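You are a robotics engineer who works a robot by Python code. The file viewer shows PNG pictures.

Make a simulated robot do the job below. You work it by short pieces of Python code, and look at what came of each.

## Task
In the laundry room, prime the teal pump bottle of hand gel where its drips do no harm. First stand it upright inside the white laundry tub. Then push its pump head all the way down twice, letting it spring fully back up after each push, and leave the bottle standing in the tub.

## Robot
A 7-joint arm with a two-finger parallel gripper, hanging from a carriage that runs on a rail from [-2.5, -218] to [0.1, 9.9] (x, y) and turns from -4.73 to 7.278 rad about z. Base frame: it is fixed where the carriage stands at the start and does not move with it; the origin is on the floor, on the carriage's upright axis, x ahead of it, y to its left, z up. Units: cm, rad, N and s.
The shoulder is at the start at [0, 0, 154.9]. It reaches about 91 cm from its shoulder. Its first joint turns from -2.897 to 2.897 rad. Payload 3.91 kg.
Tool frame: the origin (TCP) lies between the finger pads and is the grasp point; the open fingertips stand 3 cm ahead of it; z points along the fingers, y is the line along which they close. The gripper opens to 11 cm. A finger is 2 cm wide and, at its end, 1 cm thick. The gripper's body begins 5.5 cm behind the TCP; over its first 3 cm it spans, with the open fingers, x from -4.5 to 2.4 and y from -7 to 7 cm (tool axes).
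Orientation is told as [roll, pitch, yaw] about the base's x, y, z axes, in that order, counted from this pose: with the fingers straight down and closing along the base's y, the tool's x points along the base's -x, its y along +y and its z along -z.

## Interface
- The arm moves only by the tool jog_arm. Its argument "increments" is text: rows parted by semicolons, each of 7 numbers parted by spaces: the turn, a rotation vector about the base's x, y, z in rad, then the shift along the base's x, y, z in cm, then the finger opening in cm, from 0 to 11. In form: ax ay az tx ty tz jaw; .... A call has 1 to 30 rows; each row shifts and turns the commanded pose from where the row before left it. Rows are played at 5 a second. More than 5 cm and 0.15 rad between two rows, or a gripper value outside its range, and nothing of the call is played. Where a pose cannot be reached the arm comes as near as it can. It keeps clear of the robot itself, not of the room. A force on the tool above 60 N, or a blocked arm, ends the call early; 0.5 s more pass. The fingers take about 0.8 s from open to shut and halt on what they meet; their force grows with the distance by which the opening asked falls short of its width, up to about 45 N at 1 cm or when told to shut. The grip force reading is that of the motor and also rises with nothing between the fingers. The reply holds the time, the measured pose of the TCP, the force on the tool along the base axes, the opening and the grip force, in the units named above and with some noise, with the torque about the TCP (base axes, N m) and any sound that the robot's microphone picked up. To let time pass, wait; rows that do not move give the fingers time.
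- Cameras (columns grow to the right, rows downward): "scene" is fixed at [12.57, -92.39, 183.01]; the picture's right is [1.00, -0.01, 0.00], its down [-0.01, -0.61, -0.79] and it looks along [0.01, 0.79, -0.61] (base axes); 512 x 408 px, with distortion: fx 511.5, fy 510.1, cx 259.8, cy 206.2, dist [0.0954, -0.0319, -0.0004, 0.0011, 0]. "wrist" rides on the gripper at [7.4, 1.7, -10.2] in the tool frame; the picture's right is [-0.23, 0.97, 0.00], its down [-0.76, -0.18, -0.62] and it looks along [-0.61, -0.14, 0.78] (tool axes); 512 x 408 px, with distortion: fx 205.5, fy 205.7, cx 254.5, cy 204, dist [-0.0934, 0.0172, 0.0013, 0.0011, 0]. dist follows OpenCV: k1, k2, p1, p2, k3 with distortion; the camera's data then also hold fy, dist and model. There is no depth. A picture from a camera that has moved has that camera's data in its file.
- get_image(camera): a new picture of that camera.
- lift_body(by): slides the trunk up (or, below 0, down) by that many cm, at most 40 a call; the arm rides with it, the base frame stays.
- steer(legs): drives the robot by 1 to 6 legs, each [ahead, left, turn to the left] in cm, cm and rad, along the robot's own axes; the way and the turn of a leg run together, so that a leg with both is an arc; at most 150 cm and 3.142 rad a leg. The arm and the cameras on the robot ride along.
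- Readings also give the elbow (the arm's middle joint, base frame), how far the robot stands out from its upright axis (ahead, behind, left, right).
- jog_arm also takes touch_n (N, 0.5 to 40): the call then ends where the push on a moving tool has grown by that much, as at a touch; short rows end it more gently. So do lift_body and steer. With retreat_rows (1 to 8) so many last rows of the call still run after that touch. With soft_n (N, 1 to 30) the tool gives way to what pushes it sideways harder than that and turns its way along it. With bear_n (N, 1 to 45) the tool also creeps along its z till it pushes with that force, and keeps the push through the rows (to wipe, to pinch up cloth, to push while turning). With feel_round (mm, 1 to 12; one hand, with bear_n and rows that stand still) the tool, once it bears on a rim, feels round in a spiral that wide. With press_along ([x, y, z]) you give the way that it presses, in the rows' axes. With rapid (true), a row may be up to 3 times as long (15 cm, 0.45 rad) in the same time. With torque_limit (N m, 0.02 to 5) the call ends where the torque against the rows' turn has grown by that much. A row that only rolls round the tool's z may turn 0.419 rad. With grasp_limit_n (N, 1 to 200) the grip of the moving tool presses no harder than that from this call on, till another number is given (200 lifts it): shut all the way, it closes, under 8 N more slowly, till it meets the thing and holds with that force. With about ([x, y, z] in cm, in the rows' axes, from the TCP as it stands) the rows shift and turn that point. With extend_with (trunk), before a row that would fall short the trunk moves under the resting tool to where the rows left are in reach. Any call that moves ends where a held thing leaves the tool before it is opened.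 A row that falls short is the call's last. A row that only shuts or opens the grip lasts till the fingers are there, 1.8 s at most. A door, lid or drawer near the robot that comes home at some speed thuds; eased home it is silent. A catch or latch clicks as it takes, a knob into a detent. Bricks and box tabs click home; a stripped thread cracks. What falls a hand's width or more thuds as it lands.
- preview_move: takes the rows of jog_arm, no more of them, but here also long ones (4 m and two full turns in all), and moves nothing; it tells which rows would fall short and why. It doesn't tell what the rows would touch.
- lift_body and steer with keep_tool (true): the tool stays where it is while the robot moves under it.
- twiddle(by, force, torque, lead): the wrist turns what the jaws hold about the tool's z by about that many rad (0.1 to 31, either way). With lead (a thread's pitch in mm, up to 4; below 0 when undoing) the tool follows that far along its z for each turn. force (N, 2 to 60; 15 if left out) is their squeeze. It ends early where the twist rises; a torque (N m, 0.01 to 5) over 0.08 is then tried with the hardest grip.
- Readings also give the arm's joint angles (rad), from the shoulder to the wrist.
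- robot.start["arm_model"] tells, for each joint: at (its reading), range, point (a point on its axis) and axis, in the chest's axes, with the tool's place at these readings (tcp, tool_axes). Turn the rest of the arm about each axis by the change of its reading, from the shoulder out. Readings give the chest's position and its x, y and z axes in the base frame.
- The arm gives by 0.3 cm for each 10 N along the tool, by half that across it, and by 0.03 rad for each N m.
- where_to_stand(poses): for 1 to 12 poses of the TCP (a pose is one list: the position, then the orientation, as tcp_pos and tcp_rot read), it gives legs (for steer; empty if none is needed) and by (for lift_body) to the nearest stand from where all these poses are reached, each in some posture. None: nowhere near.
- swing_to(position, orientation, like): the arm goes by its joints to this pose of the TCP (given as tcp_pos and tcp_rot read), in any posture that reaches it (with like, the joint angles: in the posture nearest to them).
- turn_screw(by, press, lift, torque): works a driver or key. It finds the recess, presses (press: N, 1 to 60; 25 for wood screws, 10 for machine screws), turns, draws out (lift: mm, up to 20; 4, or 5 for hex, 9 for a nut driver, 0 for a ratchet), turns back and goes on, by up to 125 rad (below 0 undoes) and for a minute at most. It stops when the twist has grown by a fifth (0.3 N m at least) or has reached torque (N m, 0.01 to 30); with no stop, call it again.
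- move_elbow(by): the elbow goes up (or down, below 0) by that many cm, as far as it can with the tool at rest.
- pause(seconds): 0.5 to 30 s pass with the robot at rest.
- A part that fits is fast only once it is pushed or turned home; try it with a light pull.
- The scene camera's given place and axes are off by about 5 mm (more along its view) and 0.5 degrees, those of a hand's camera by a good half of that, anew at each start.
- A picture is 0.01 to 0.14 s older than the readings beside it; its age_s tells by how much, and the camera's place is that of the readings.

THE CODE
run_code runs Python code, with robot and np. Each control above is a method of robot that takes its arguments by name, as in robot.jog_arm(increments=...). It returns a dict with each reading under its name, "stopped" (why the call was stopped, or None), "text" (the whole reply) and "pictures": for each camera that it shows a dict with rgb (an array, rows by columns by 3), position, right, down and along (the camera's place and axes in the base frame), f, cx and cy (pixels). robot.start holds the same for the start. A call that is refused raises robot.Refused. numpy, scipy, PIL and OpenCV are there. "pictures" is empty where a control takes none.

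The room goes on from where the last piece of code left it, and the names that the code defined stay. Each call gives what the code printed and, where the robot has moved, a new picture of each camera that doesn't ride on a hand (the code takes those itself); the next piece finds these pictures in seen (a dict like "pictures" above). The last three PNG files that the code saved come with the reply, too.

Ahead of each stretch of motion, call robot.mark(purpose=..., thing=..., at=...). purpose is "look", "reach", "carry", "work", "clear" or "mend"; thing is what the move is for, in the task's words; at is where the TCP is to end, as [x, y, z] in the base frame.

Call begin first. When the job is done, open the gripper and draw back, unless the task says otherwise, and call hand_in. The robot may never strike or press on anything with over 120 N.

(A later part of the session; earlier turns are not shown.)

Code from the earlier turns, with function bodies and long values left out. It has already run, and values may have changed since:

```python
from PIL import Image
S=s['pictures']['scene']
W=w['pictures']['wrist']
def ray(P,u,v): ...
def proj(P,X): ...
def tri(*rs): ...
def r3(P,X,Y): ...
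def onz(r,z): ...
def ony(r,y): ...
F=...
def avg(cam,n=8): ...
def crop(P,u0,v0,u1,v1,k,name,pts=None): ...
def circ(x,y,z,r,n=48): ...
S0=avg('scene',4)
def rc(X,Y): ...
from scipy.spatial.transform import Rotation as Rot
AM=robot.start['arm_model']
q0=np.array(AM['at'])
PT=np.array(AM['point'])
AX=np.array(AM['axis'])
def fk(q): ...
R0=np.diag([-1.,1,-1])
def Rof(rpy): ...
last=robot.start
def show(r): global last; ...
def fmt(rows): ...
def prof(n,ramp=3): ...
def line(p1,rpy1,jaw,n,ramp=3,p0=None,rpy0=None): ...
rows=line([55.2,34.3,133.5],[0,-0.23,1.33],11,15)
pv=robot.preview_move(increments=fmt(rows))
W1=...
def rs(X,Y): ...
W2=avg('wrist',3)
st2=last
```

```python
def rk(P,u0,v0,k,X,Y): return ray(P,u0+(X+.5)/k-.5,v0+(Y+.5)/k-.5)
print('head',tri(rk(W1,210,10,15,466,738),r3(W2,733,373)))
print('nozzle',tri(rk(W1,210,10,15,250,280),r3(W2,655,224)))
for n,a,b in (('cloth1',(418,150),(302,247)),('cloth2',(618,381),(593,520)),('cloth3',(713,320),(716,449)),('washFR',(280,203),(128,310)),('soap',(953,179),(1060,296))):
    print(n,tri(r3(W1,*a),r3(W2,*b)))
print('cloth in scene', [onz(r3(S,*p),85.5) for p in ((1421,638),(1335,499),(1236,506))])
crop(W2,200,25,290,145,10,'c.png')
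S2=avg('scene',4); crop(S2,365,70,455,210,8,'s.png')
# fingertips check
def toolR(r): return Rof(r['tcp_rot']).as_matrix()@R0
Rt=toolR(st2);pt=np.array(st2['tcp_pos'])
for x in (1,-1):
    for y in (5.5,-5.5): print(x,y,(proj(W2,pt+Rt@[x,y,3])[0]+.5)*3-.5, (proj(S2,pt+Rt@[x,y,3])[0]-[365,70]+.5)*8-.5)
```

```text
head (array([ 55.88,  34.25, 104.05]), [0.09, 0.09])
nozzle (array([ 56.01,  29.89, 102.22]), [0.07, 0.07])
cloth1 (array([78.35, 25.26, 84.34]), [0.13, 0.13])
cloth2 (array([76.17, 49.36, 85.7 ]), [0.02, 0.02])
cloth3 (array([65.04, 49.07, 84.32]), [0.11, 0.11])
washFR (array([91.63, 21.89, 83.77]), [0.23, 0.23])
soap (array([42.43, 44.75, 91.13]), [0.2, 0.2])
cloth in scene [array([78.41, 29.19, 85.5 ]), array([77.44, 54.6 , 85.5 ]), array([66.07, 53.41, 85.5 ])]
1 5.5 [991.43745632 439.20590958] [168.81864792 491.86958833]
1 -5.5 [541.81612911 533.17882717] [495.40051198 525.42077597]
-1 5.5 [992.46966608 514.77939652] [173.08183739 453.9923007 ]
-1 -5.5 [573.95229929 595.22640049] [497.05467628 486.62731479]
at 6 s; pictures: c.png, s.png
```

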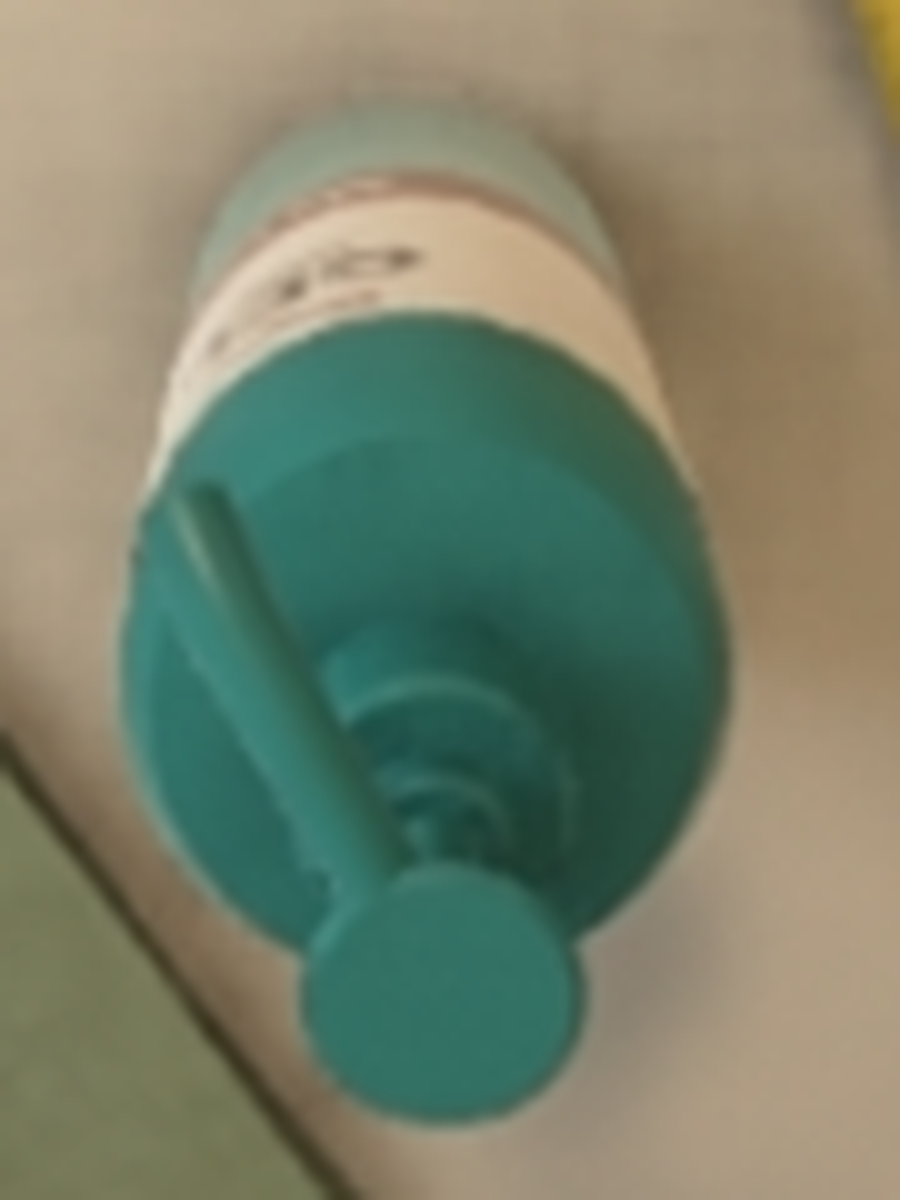

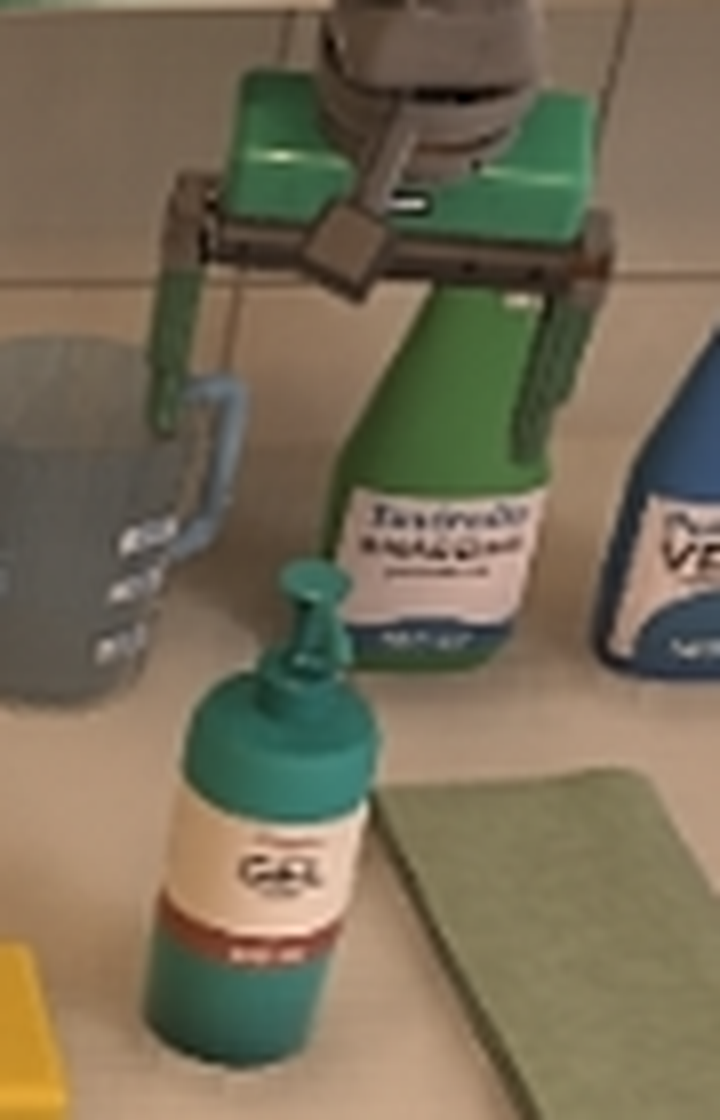

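```python
from scipy.optimize import least_squares
def p3(X,Y): return np.array([(X+.5)/3-.5,(Y+.5)/3-.5])
def pk(u0,v0,k,X,Y): return np.array([u0+(X+.5)/k-.5,v0+(Y+.5)/k-.5])
def adj(P,e):
    Q=dict(P); A=np.stack([P['right'],P['down'],P['along']],1)
    Q['position']=P['position']+A@e[:3]; B=A@Rot.from_rotvec(e[3:6]).as_matrix()
    Q['right'],Q['down'],Q['along']=B.T; return Q
cams={'S':S0,'W':W,'W1':W1,'W2':W2}
obs={k:{'S':p3(*a),'W':p3(*b)} for k,(a,b) in F.items() if k in('drain','tubFR','deckBR','deckFR','washFL','spout','leverR')}
obs['head']={'S':pk(370,130,15,516,187),'W1':pk(210,10,15,466,738),'W2':pk(200,25,10,443,995)}
obs['cloth1']={'S':p3(1421,638),'W1':p3(418,150),'W2':p3(302,247)}
obs['cloth3']={'S':p3(1236,506),'W1':p3(713,320),'W2':p3(716,449)}
obs['cloth4']={'S':pk(330,110,9,940,940),'W1':p3(529,44),'W2':p3(443,100)}
obs['soapBR']={'S':pk(330,110,9,155,468),'W1':p3(953,179),'W2':p3(1060,296),'W':p3(772,648)}
obs['washBL']={'S':p3(912,379),'W1':p3(1099,427)}
tips=[(pt+Rt@[1,5.5,3],p3(990,434),pk(365,70,8,178,437)),(pt+Rt@[1,-5.5,3],p3(526,536),pk(365,70,8,510,464)),(pt+Rt@[-1,5.5,3],p3(990,505),None),(pt+Rt@[-1,-5.5,3],p3(556,595),None)]
def BA():
    keys=list(obs)
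    X0=np.concatenate([tri(*[ray(cams[c],*uv) for c,uv in obs[k].items()])[0] for k in keys])
    def res(x):
        es,ew=x[:6],x[6:12]; C={c:adj(P,es if c=='S' else ew) for c,P in cams.items()}
        r=[es/[.5,.5,1,.009,.009,.009],ew/[.3,.3,.4,.005,.005,.005]]
        for i,k in enumerate(keys):
            for c,uv in obs[k].items(): r.append((proj(C[c],x[12+3*i:15+3*i])[0]-uv)/(.4 if k.startswith('head') else .9))
        for X,w_,s_ in tips:
            r.append((proj(C['W2'],X)[0]-w_)/1.5)
            if s_ is not None: r.append((proj(C['S'],X)[0]-s_)/.6)
        return np.concatenate(r)
    o=least_squares(res,np.r_[np.zeros(12),X0],x_scale='jac')
    print('cost',o.cost,len(o.fun)-len(o.x),o.x[:6].round(4),o.x[6:12].round(4))
    cov=np.linalg.inv(o.jac.T@o.jac); sd=np.sqrt(np.diag(cov))
    for i,k in enumerate(keys): print(k,o.x[12+3*i:15+3*i].round(2),sd[12+3*i:15+3*i].round(2))
    return o.x[:6],o.x[6:12],{k:o.x[12+3*i:15+3*i] for i,k in enumerate(keys)}
es,ew,PTS=BA()
Sc=adj(S0,es);W2c=adj(W2,ew)
hx,hy,hz=PTS['head']
print('cam cube',(proj(Sc,W2c['position'])[0]-[365,70]+.5)*8-.5)
def model(hx,hy,hz): return np.vstack([circ(hx,hy,hz,1.15),circ(hx,hy,hz-3.6,1.42),circ(hx,hy,hz-5.2,1.42),circ(hx,hy,hz-7.0,3.15,90),circ(hx,hy,hz-19.4,3.15,90)])
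crop(Sc,370,130,430,210,15,'s.png',model(hx,hy,hz)); crop(W2c,200,25,290,145,10,'c.png',model(hx,hy,hz))
```

```text
cost 17.186598071333954 37 [ 0.1912  0.0675  0.3468 -0.0132 -0.0025  0.0028] [0.178  0.1547 0.3722 0.0079 0.0041 0.0071]
drain [-8.02 22.78 56.01] [0.3  0.36 0.56]
tubFR [18.98 -4.15 85.29] [0.27 0.34 0.33]
deckBR [20.33 54.27 85.5 ] [0.26 0.29 0.45]
deckFR [19.97 43.53 85.93] [0.25 0.28 0.41]
washFL [30.44 23.35 84.36] [0.26 0.32 0.36]
spout [ -7.49  31.16 106.05] [0.17 0.27 0.33]
leverR [ 0.11 49.57 98.99] [0.17 0.19 0.43]
head [ 55.46  34.31 104.61] [0.08 0.13 0.19]
cloth1 [76.87 25.49 85.55] [0.26 0.16 0.35]
cloth3 [64.14 48.45 85.67] [0.26 0.41 0.59]
cloth4 [65.19 24.66 85.71] [0.19 0.14 0.37]
soapBR [42.01 45.   91.11] [0.14 0.17 0.27]
washBL [31.38 80.34 84.1 ] [0.29 0.92 0.78]
cam cube [341.51966696 262.91962592]
at 6 s; pictures: s.png, c.png
```

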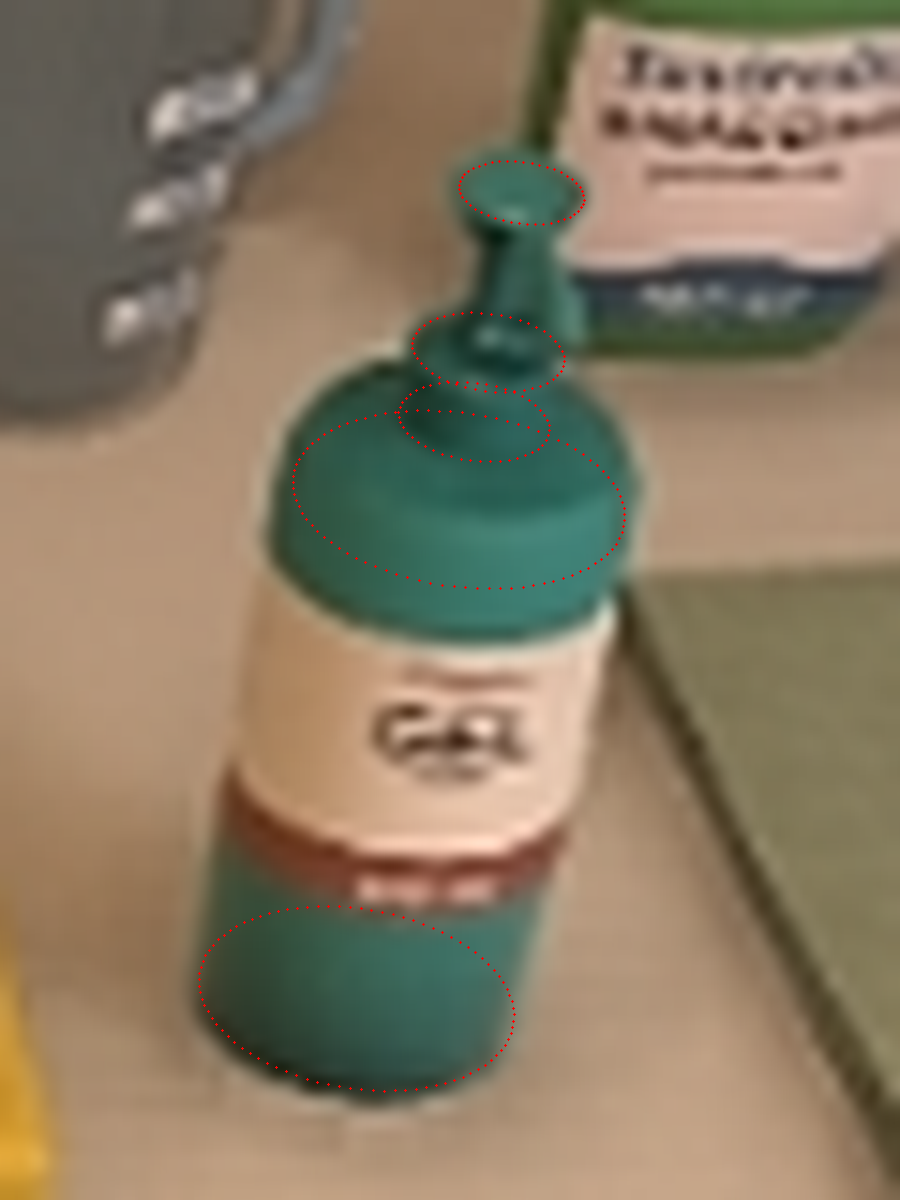

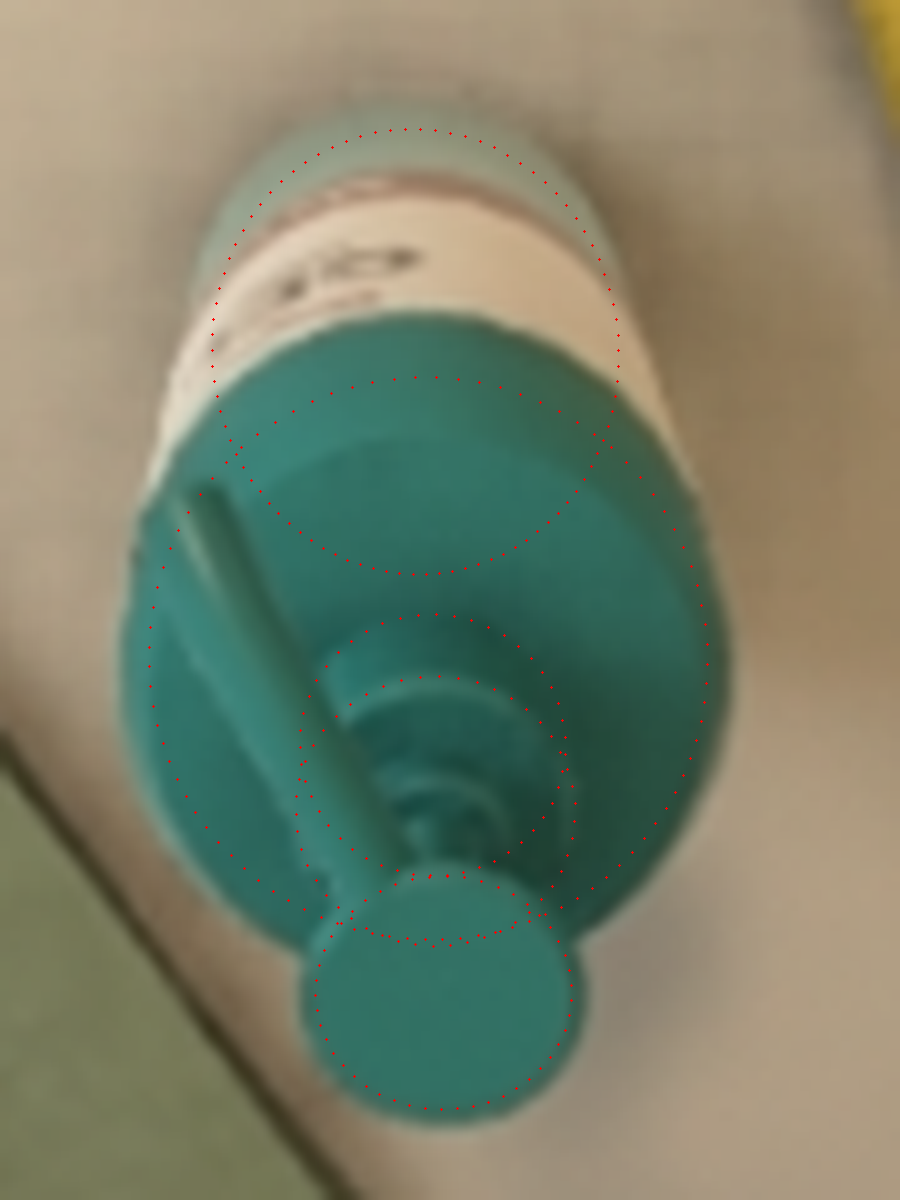

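```python
G=[55.38,33.8,99.9]
rows=line(G,None,9.5,8)
pv=robot.preview_move(increments=fmt(rows)); print(pv['text'])
assert 'every row' in pv['text']
robot.mark(purpose='reach',thing='teal pump bottle',at=G)
show(robot.jog_arm(increments=fmt(rows)))
W3=avg('wrist',3); S3=avg('scene',4); st3=last
crop(W3,130,60,400,300,5,'w.png'); crop(S3,360,95,450,210,10,'s.png')
```

```text
every row is in reach
clock: 8.3
tcp_pos: [55.32, 33.96, 99.85]
tcp_rot: [0.002, -0.227, 1.331]
contact_force: [0.1, -0.2, 1.4]
wrist_torque: [-0.06, -0.05, -0.03]
gripper_width: 9.51
grip_force: 0.1
joint angles: [-1.059, 1.255, 1.515, 1.112, -1.035, -1.442, -1.412]
elbow: [19.88, 27.67, 124.12]
joints allow a turn about the tool's z of: [4.363, -1.745]
trunk travel left (down, up): [-27.1, 30.9]
robot x, y, heading: [-0.18, -0.07, -0.004]
stands out: [61.6, 9.6, 37.2, 9.6]
chest position: [-0.14, -0.13, 134.92]
chest axes: [[1.0, 0.0, 0.0], [0.0, 1.0, 0.0], [0.0, 0.0, 1.0]]
at 8 s; pictures: scene, w.png, s.png
```

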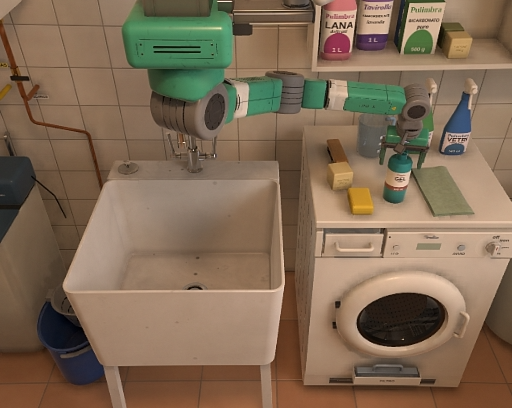

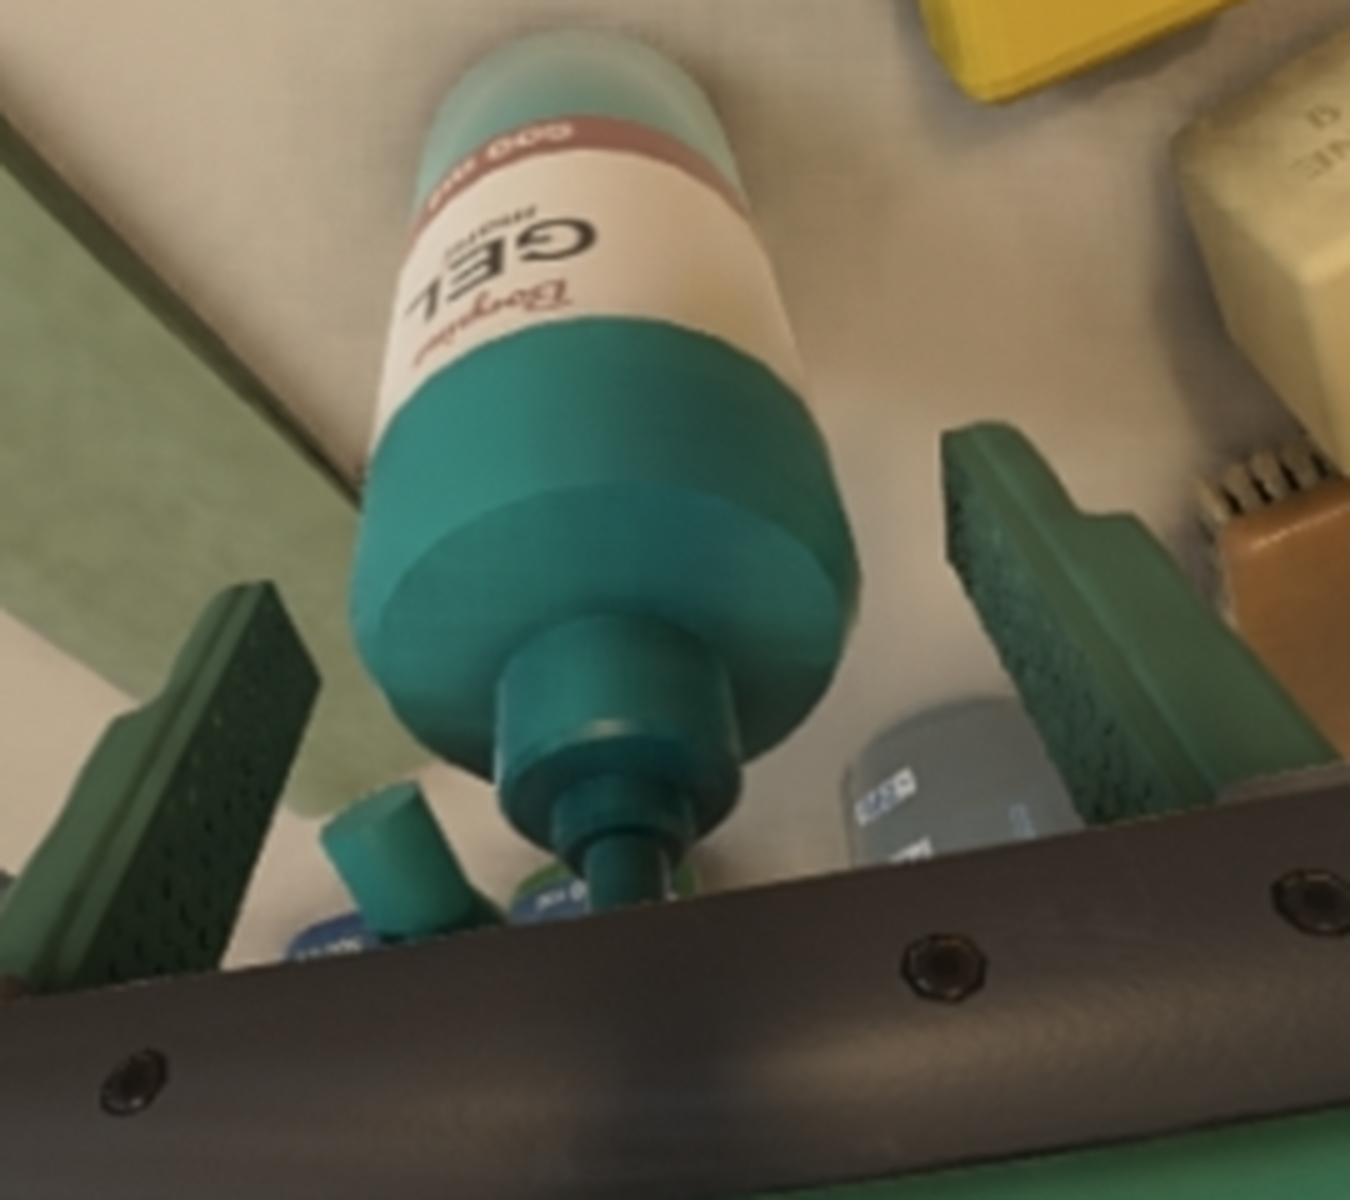

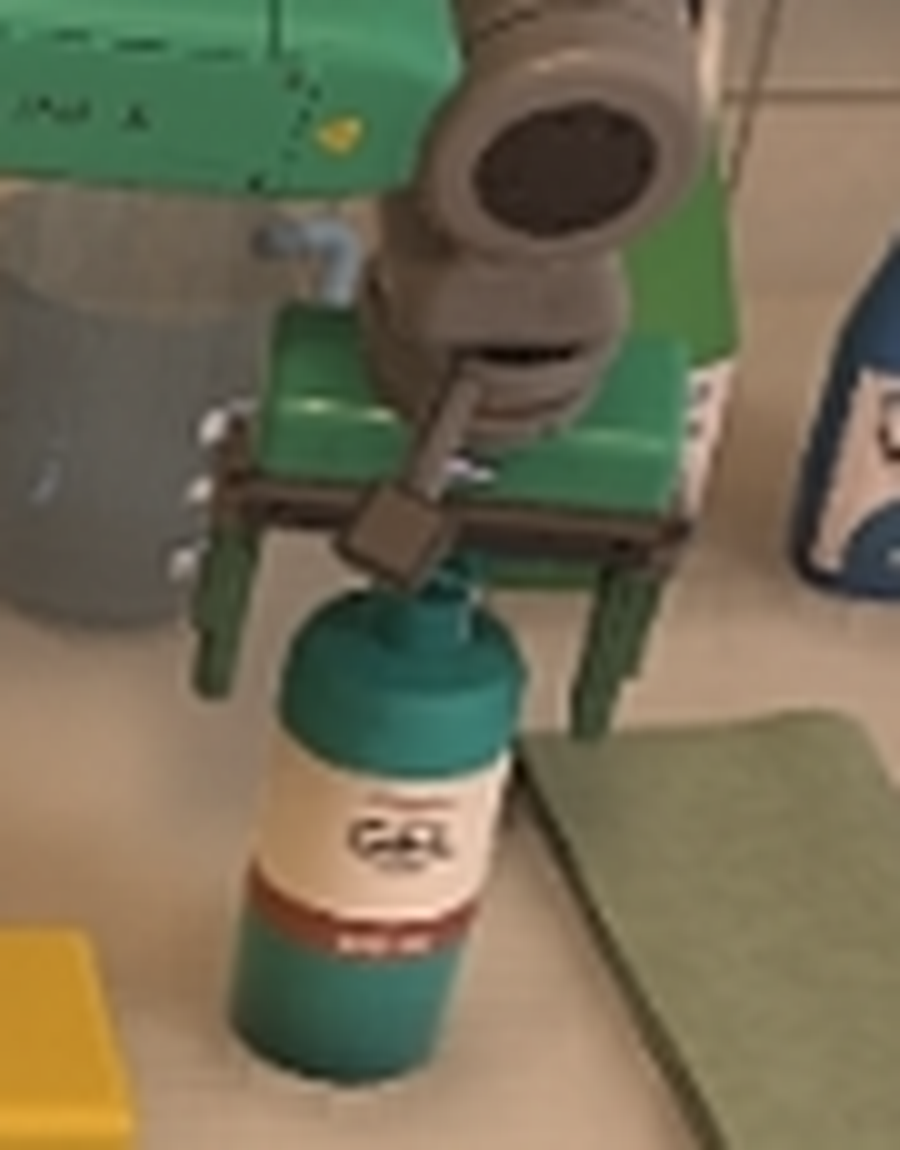

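```python
W3c=adj(W3,ew)
def fitc(obsl,x0,fix=None):
    def res(x):
        out=[]
        for P,uv in obsl:
            o,d=ray(P,*uv); X=o+d*(x[2]-o[2])/d[2]; out.append(np.hypot(*(X[:2]-x[:2]))-x[3])
        if fix is not None: out+= [(x[i]-v)*3 for i,v in fix.items()]
        return out
    o=least_squares(res,x0); return o.x.round(2),np.round(o.fun,2)
q3=lambda X,Y:(W3c,pk(130,60,5,X,Y)); q2=lambda X,Y:(W2c,pk(200,25,10,X,Y))
print('shoulder',fitc([q3(620,481),q3(480,520),q3(385,630),q3(760,512),q3(845,615),q3(790,725),q3(440,745),q2(430,435),q2(300,467),q2(600,490),q2(700,660)],[55.5,34.3,99,3]))
print('labeltop',fitc([q3(610,316),q3(480,342),q3(385,420),q3(730,340),q3(805,403),q2(430,310),q2(290,345),q2(200,420),q2(580,355),q2(670,445)],[55.5,34.3,96,3.3]))
print('nozzle',tri(ray(W3c,*pk(130,60,5,368,815)),ray(W2c,*pk(200,25,10,190,505)),ray(adj(W1,ew),*pk(210,10,15,250,285))))
Rt3=toolR(st3);pt3=np.array(st3['tcp_pos'])
m=np.vstack([circ(hx,hy,101.1,1.45),circ(hx,hy,99.6,1.45),circ(hx,hy,98.9,2.95,90),circ(hx,hy,97.8,3.35,120),circ(hx,hy,85,3.35,90)]+[pt3+Rt3@[x,y,3] for x in np.linspace(-1,1,15) for y in (4.75,-4.75)])
crop(W3c,130,60,400,300,5,'w.png',m)
```

```text
shoulder (array([ 55.09,  33.72, 100.03,   2.63]), array([-0.02, -0.05,  0.03, -0.03,  0.02, -0.08,  0.01, -0.02,  0.03,
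        0.02,  0.09]))
labeltop (array([55.16, 33.7 , 97.86,  3.16]), array([-0.01,  0.02,  0.01,  0.01, -0.06, -0.  , -0.02, -0.01,  0.02,
        0.04]))
nozzle (array([ 55.32,  29.92, 104.23]), [0.07, 0.1, 0.11])
at 8 s; pictures: w.png
```

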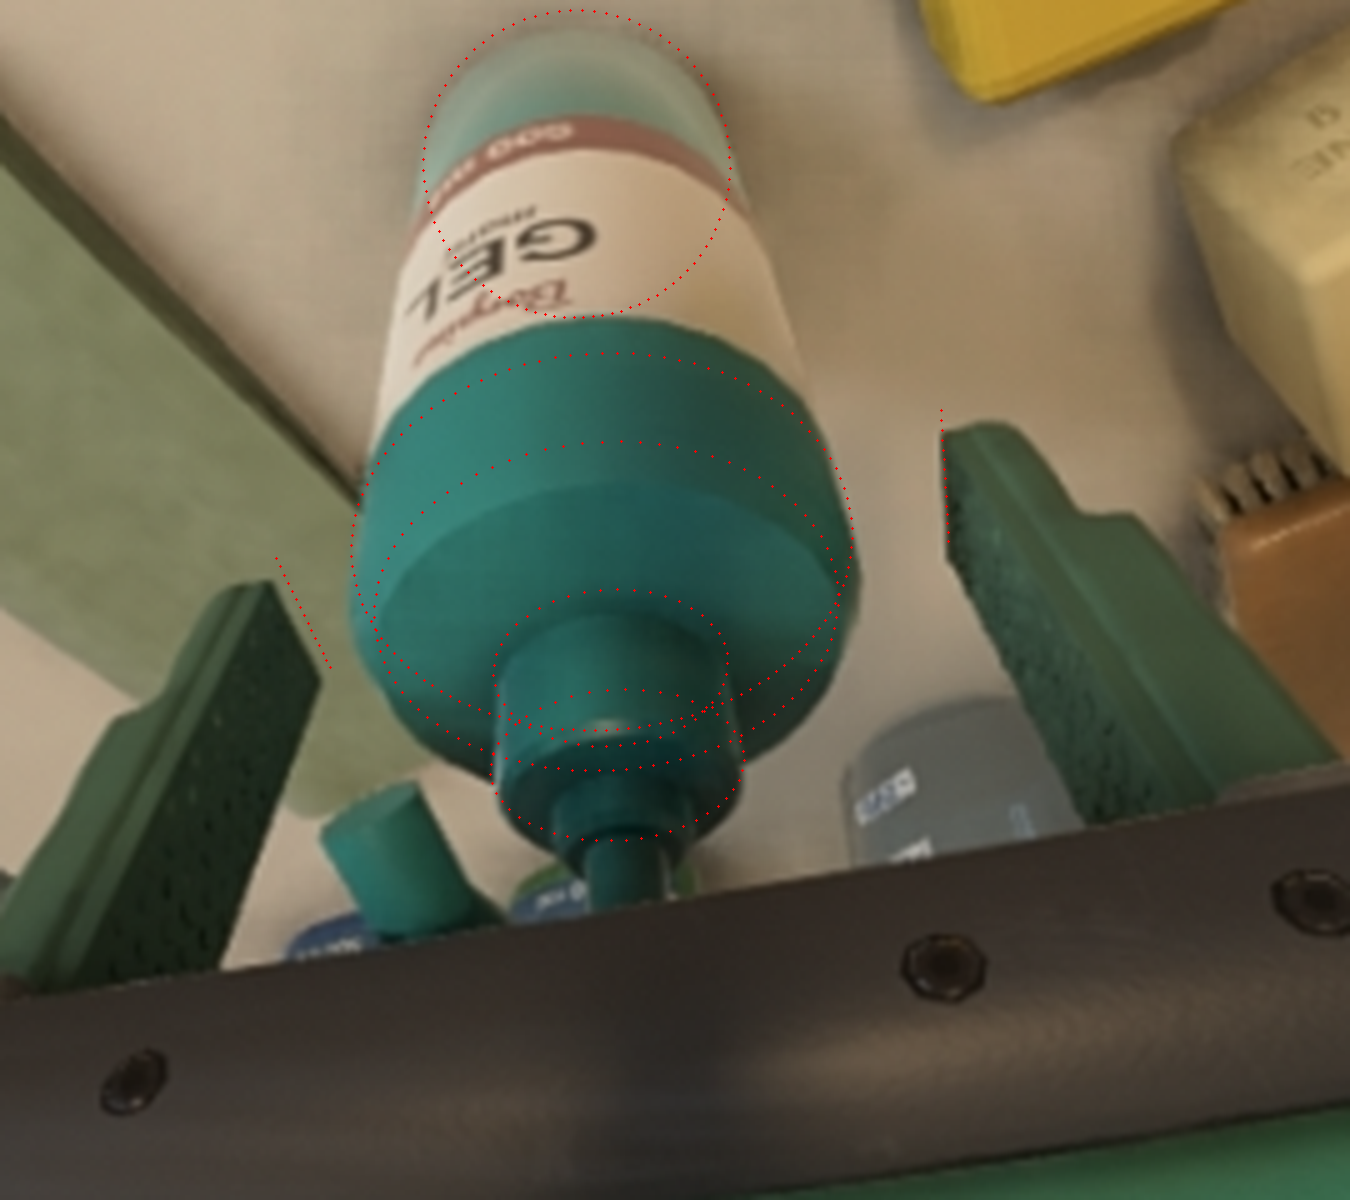

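```python
rr=[robot.get_image(camera='wrist') for _ in range(6)]
print(rr[0]['text'])
for r in rr: print(r.get('tcp_pos'),r.get('contact_force'),r['pictures']['wrist']['position'],r['pictures']['wrist']['along'])
for P,s_ in ((W,robot.start),(W2,st2),(W3,st3)):
    R_=toolR(s_); print(R_.T@(P['position']-s_['tcp_pos']), R_.T@P['along'], P['position'])
```

```text
taken
None None [ 51.48  25.22 108.17] [ 0.3209  0.7138 -0.6225]
None None [ 51.48  25.22 108.17] [ 0.3209  0.7138 -0.6225]
None None [ 51.48  25.22 108.17] [ 0.3209  0.7138 -0.6225]
None None [ 51.48  25.22 108.17] [ 0.3209  0.7138 -0.6225]
None None [ 51.48  25.22 108.17] [ 0.3209  0.7138 -0.6225]
None None [ 51.48  25.22 108.17] [ 0.3209  0.7138 -0.6225]
[  7.36         1.68964915 -10.35169482] [-0.6074     -0.14001813  0.78194041] [ -3.76  54.19 143.81]
[  7.46442306   1.77735001 -10.13561125] [-0.60751435 -0.14335922  0.78132775] [ 51.19  25.27 121.75]
[  7.28827569   1.67477353 -10.21918642] [-0.6097507  -0.14374615  0.77944508] [ 51.48  25.22 108.17]
at 8 s; pictures: none, as the robot has not moved
```

```python
cams['W3']=W3
obs['nozzle']={'W3':pk(130,60,5,368,815),'W2':pk(200,25,10,190,505)}
obs['sponge']={'W3':pk(130,60,5,985,98),'W2':p3(886,126),'W1':p3(830,60),'S':pk(330,110,9,345,703)}
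del obs['nozzle']
a3=lambda X,Y:('W3',pk(130,60,5,X,Y)); a2=lambda X,Y:('W2',pk(200,25,10,X,Y)); a0=lambda X,Y:('S',pk(370,130,15,X,Y)); a1=lambda X,Y:('W1',pk(210,10,15,X,Y))
rings={'shoulder':([99,2.9],[a3(620,481),a3(480,520),a3(385,630),a3(760,512),a3(845,615),a2(430,435),a2(300,467),a2(600,490),a0(470,515)]),
'label':([96.5,3.35],[a3(610,316),a3(480,342),a3(385,420),a3(730,340),a3(805,403),a2(430,310),a2(290,345),a2(200,420),a2(580,355),a2(670,445),a0(480,643),a0(350,620),a0(580,625),a1(460,226)]),
'head':([104.7,1.25],[a2(302,995),a2(585,995),a2(445,1127),a2(445,868),a1(350,740),a1(583,735),a1(466,868),a0(516,150),a0(452,187),a0(580,192)]),
'base':([85,3.2],[a3(580,30),a3(470,70),a3(680,65),a2(420,92),a1(430,88),a0(375,1098),a0(260,1070),a0(470,1075)]),
'collartop':([101.2,1.45],[a3(615,728),a3(499,790),a3(742,780),a2(430,683),a2(572,810)])}
def toolfrom(P,R_): return P['position']-R_@[7.38,1.71,-10.23]
tp2=toolfrom(W2,Rt);tp3=toolfrom(W3,Rt3)
tipo=[('W2',tp2,Rt,1,5.49,p3(990,434)),('W2',tp2,Rt,1,-5.49,p3(526,536)),('W2',tp2,Rt,-1,5.49,p3(990,505)),('W2',tp2,Rt,-1,-5.49,p3(556,595)),
('W3',tp3,Rt3,1,4.75,pk(130,60,5,941,432)),('W3',tp3,Rt3,1,-4.75,pk(130,60,5,272,580)),('W3',tp3,Rt3,-1,4.75,pk(130,60,5,946,555)),('W3',tp3,Rt3,-1,-4.75,pk(130,60,5,322,682)),
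('S',tp2,Rt,1,5.49,pk(365,70,8,178,437)),('S',tp2,Rt,1,-5.49,pk(365,70,8,510,464)),('S',tp3,Rt3,1,4.75,pk(360,95,10,228,700)),('S',tp3,Rt3,1,-4.75,pk(360,95,10,570,738))]
def BA2():
    keys=list(obs); n=len(keys)
    X0=np.concatenate([tri(*[ray(adj(cams[c],es if c=='S' else ew),*uv) for c,uv in obs[k].items()])[0] for k in keys])
    def res(x):
        e1,e2=x[:6],x[6:12]; f=x[12:14]; dv=x[14:26].reshape(4,3); Xs=x[26:26+3*n].reshape(-1,3); rg=x[26+3*n:].reshape(-1,2)
        C={c:adj(P,e1 if c=='S' else e2) for c,P in cams.items()}
        for i,c in enumerate(('W','W1','W2','W3')): C[c]['position']=C[c]['position']+dv[i]
        r=[e1/[.5,.5,1,.009,.009,.009],e2/[.3,.3,.4,.005,.005,.005],f/[.15,.1],dv.ravel()/.06]
        for i,k in enumerate(keys):
            for c,uv in obs[k].items(): r.append((proj(C[c],Xs[i])[0]-uv)/(.4 if k=='head' else .9))
        for c,t,R_,x_,y_,uv in tipo: r.append((proj(C[c],t+R_@[x_,y_+np.sign(y_)*f[1],3+f[0]])[0]-uv)/(.6 if c=='S' else 1.2))
        h=Xs[keys.index('head')]
        for (k,(i0,ol)),(z,rad) in zip(rings.items(),rg):
            for c,uv in ol:
                o,d=ray(C[c],*uv); X=o+d*(z-o[2])/d[2]; r.append([(np.hypot(*(X[:2]-h[:2]))-rad)/{'S':.2,'W1':.12,'W2':.07,'W3':.06}[c]])
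        return np.concatenate(r)
    o=least_squares(res,np.r_[es,ew,np.zeros(14),X0,np.ravel([v[0] for v in rings.values()])],x_scale='jac'); x=o.x
    sd=np.sqrt(np.diag(np.linalg.inv(o.jac.T@o.jac)))
    print('cost',o.cost,len(o.fun)-len(x),x[:6].round(4),x[6:12].round(4),x[12:26].round(2))
    for i,k in enumerate(keys): print(k,x[26+3*i:29+3*i].round(2),sd[26+3*i:29+3*i].round(2))
    for k,v in zip(rings,x[26+3*n:].reshape(-1,2)): print(k,v.round(2))
    return x[:6],x[6:12],{k:x[26+3*i:29+3*i] for i,k in enumerate(keys)}
es2,ew2,PTS=BA2()
print('tcp',tp3,'head in tool',Rt3.T@(PTS['head']-tp3),'tip',tp3+Rt3@[0,0,3])
```

```text
cost 26.249772537191816 90 [ 0.1798  0.2288  0.7413 -0.0116 -0.0017  0.0015] [ 0.2415 -0.1178  0.1108 -0.0008  0.0033  0.0074] [-0.06  0.12 -0.    0.    0.01 -0.06 -0.08 -0.03  0.07  0.14 -0.   -0.01
 -0.06  0.01]
drain [-7.72 22.78 56.25] [0.28 0.33 0.55]
tubFR [19.08 -4.23 85.58] [0.25 0.32 0.34]
deckBR [20.46 54.25 85.66] [0.26 0.29 0.45]
deckFR [20.09 43.5  86.1 ] [0.25 0.28 0.41]
washFL [30.54 23.27 84.64] [0.25 0.31 0.37]
spout [ -7.52  31.19 106.06] [0.17 0.25 0.34]
leverR [ 0.16 49.61 99.01] [0.18 0.19 0.43]
head [ 55.3   34.15 104.87] [0.06 0.11 0.19]
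cloth1 [76.76 25.54 85.74] [0.24 0.16 0.37]
cloth3 [64.11 48.47 85.9 ] [0.25 0.41 0.59]
cloth4 [65.11 24.73 85.87] [0.17 0.14 0.38]
soapBR [42.05 44.92 91.4 ] [0.13 0.18 0.3 ]
washBL [31.41 80.45 84.26] [0.28 0.92 0.78]
sponge [47.38 34.98 88.26] [0.1  0.18 0.37]
shoulder [99.42  2.92]
label [96.73  3.34]
head [105.     1.25]
base [85.48  3.24]
collartop [101.47   1.38]
tcp [55.37600529 34.04083209 99.86003827] head in tool [-1.21035831  0.10490708 -4.86110973] tip [55.53053193 34.69810335 96.93700628]
at 8 s; pictures: none, as the robot has not moved
```

```python
es,ew=es2,ew2
robot.mark(purpose='reach',thing='teal pump bottle',at=[55.3,33.7,99.9])
show(robot.jog_arm(increments=fmt([[0,0,0,-.08,-.3,0,7.6],[0,0,0,0,0,0,0]]),grasp_limit_n=32))
stG=last
WG=avg('wrist',2)
if 6<last['gripper_width']<7.1 and last['grip_force']>20:
    robot.mark(purpose='carry',thing='teal pump bottle',at=[5,19.5,71.3])
    show(robot.jog_arm(increments=fmt([[0,0,0,0,0,.7,0],[0,0,0,0,0,1.6,0],[0,0,0,-.4,0,2.1,0],[0,0,0,-1.1,0,1.7,0],[0,0,0,-1.2,0,.8,0]])))
    WL=avg('wrist',2); crop(WL,130,60,400,300,4,'w2.png')
crop(WG,130,60,400,300,4,'w.png')
p=np.array(last['tcp_pos'])
print(robot.preview_move(increments=f"0 0 0 {12-p[0]} 1 -1 0; 0 0 0 -7 0 -8 0; 0 0 0 0 0 -28 0")['text'])
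```

```text
clock: 10.1
tcp_pos: [55.28, 33.59, 99.91]
tcp_rot: [-0.004, -0.226, 1.333]
contact_force: [-1.5, -0.3, 2.3]
wrist_torque: [0.02, -0.02, 0.02]
gripper_width: 6.57
grip_force: 26.6
joint angles: [-1.063, 1.253, 1.513, 1.121, -1.035, -1.443, -1.417]
elbow: [19.72, 27.99, 123.71]
joints allow a turn about the tool's z of: [4.363, -1.92]
trunk travel left (down, up): [-27.1, 30.9]
robot x, y, heading: [-0.18, -0.07, -0.004]
stands out: [61.0, 9.6, 37.0, 9.6]
chest position: [-0.14, -0.12, 134.92]
chest axes: [[1.0, 0.0, 0.0001], [0.0, 1.0, 0.0001], [-0.0001, -0.0001, 1.0]]
clock: 11.6
tcp_pos: [52.47, 33.56, 106.83]
tcp_rot: [-0.004, -0.224, 1.331]
contact_force: [0.2, 0.0, -4.0]
wrist_torque: [-0.03, 0.05, -0.04]
gripper_width: 6.57
grip_force: 26.5
joint angles: [-1.176, 1.339, 1.492, 1.335, -1.103, -1.566, -1.477]
elbow: [16.68, 30.77, 126.96]
joints allow a turn about the tool's z of: [4.538, -2.443]
trunk travel left (down, up): [-27.1, 30.9]
robot x, y, heading: [-0.18, -0.07, -0.004]
stands out: [58.2, 9.4, 38.2, 9.4]
chest position: [-0.15, -0.16, 134.87]
chest axes: [[1.0, -0.0001, -0.0002], [0.0001, 1.0, -0.0003], [0.0002, 0.0003, 1.0]]
every row is in reach
at 12 s; pictures: scene, w2.png, w.png
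```

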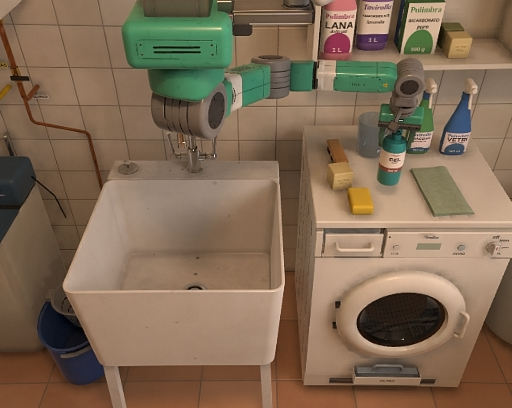

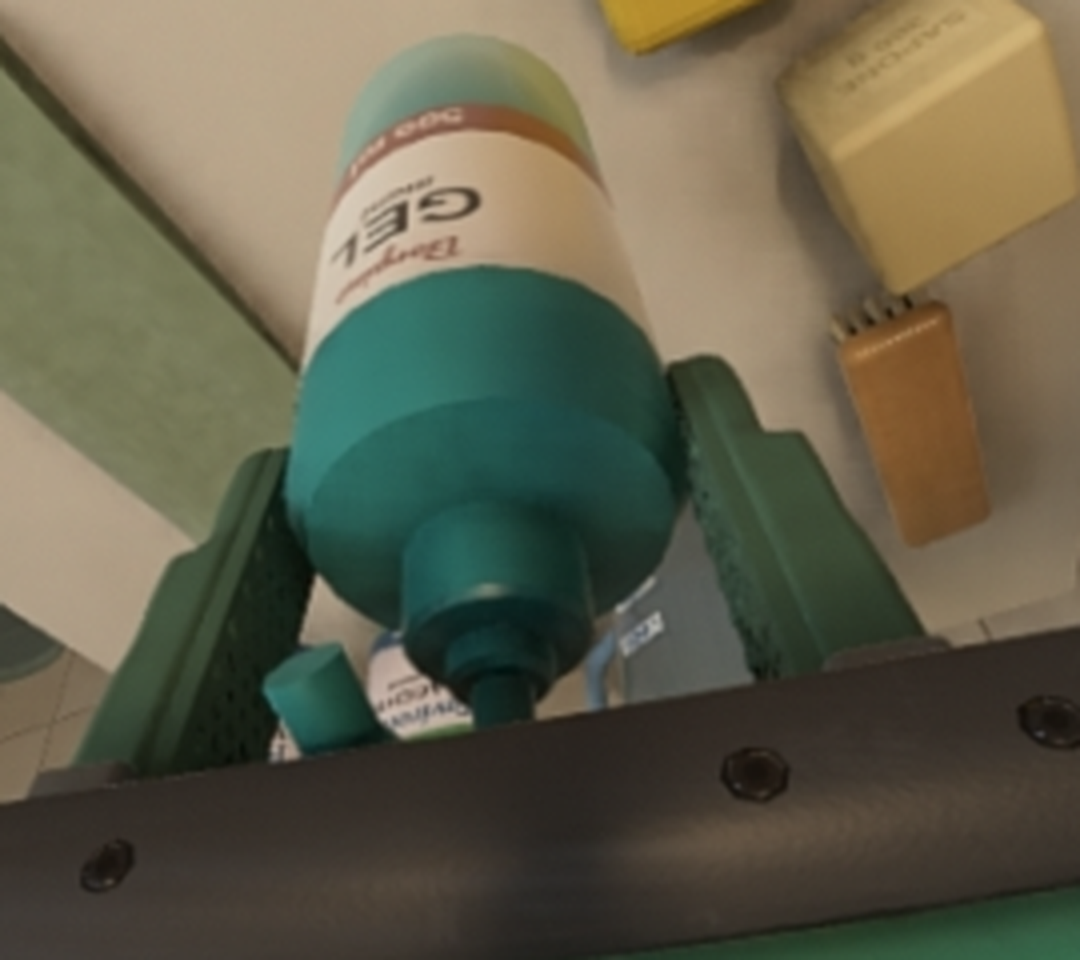

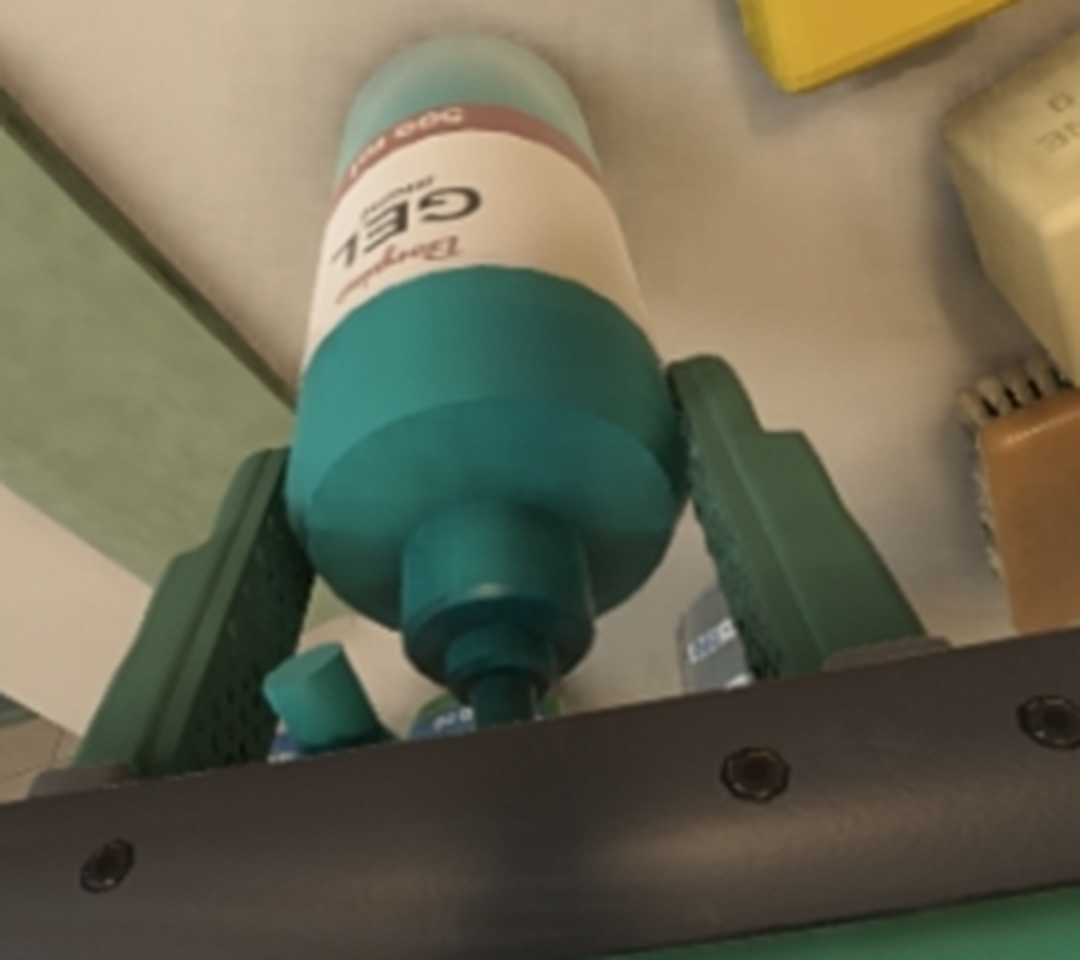

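```python
robot.mark(purpose='carry',thing='teal pump bottle',at=[5,19.5,71.3])
show(robot.steer(legs=[[0,-14.5,0]]))
p=np.array(last['tcp_pos'])
# level run, rounded corner, then straight down
A=np.array([16.,19.5,105.5]);B=np.array([5.,19.5,105.]);C=np.array([5.,19.5,94.]);D=np.array([5.,19.5,78.])
t=np.linspace(0,1,60)[:,None]
path=np.vstack([p+(A-p)*t,((1-t)**2*A+2*t*(1-t)*B+t**2*C)[1:],(C+(D-C)*t)[1:]])
def along(path,n,ramp=3):
    s=np.r_[0,np.cumsum(np.linalg.norm(np.diff(path,axis=0),axis=1))]
    return np.stack([np.interp(prof(n,ramp)*s[-1],s,path[:,i]) for i in range(3)],1)
rows=[np.r_[0,0,0,d,0] for d in np.diff(along(path,24,4),axis=0)]
pv=robot.preview_move(increments=fmt(rows)); print(pv['text'])
if 'every row' in pv['text'] and last['stopped'] is None and last['gripper_width']>6.3:
    show(robot.jog_arm(increments=fmt(rows)))
W4=avg('wrist',3); st4=last
Image.fromarray(W4['rgb']).resize((1536,1224),Image.LANCZOS).save('w.png')
```

```text
clock: 13.2
tcp_pos: [52.41, 19.19, 106.75]
tcp_rot: [-0.002, -0.232, 1.332]
contact_force: [-0.1, -0.8, -5.0]
wrist_torque: [-0.06, 0.0, 0.05]
gripper_width: 6.57
grip_force: 26.4
joint angles: [-1.175, 1.339, 1.496, 1.335, -1.098, -1.566, -1.48]
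elbow: [16.58, 16.23, 127.14]
trunk travel left (down, up): [-27.1, 30.9]
robot x, y, heading: [0.36, -14.13, 0.001]
stands out: [58.3, 9.4, 38.1, 9.4]
chest position: [-0.12, -14.47, 134.82]
chest axes: [[1.0, 0.0009, -0.0003], [-0.0009, 1.0, -0.0002], [0.0003, 0.0002, 1.0]]
every row is in reach
clock: 18.9
tcp_pos: [5.09, 19.46, 77.98]
tcp_rot: [-0.002, -0.232, 1.332]
contact_force: [0.2, 0.3, -4.8]
wrist_torque: [-0.06, 0.01, 0.02]
gripper_width: 6.57
grip_force: 27.1
joint angles: [-2.609, 1.03, 2.327, 1.876, -0.525, -1.037, -1.103]
elbow: [-23.95, 2.69, 114.3]
joints allow a turn about the tool's z of: [4.538, -2.094]
trunk travel left (down, up): [-27.1, 30.9]
robot x, y, heading: [-0.52, -14.36, 0.004]
stands out: [29.0, 30.7, 37.3, 9.7]
chest position: [-0.1, -14.52, 134.85]
chest axes: [[1.0, 0.0009, 0.0], [-0.0009, 1.0, -0.0001], [0.0, 0.0001, 1.0]]
at 19 s; pictures: scene, w.png
```

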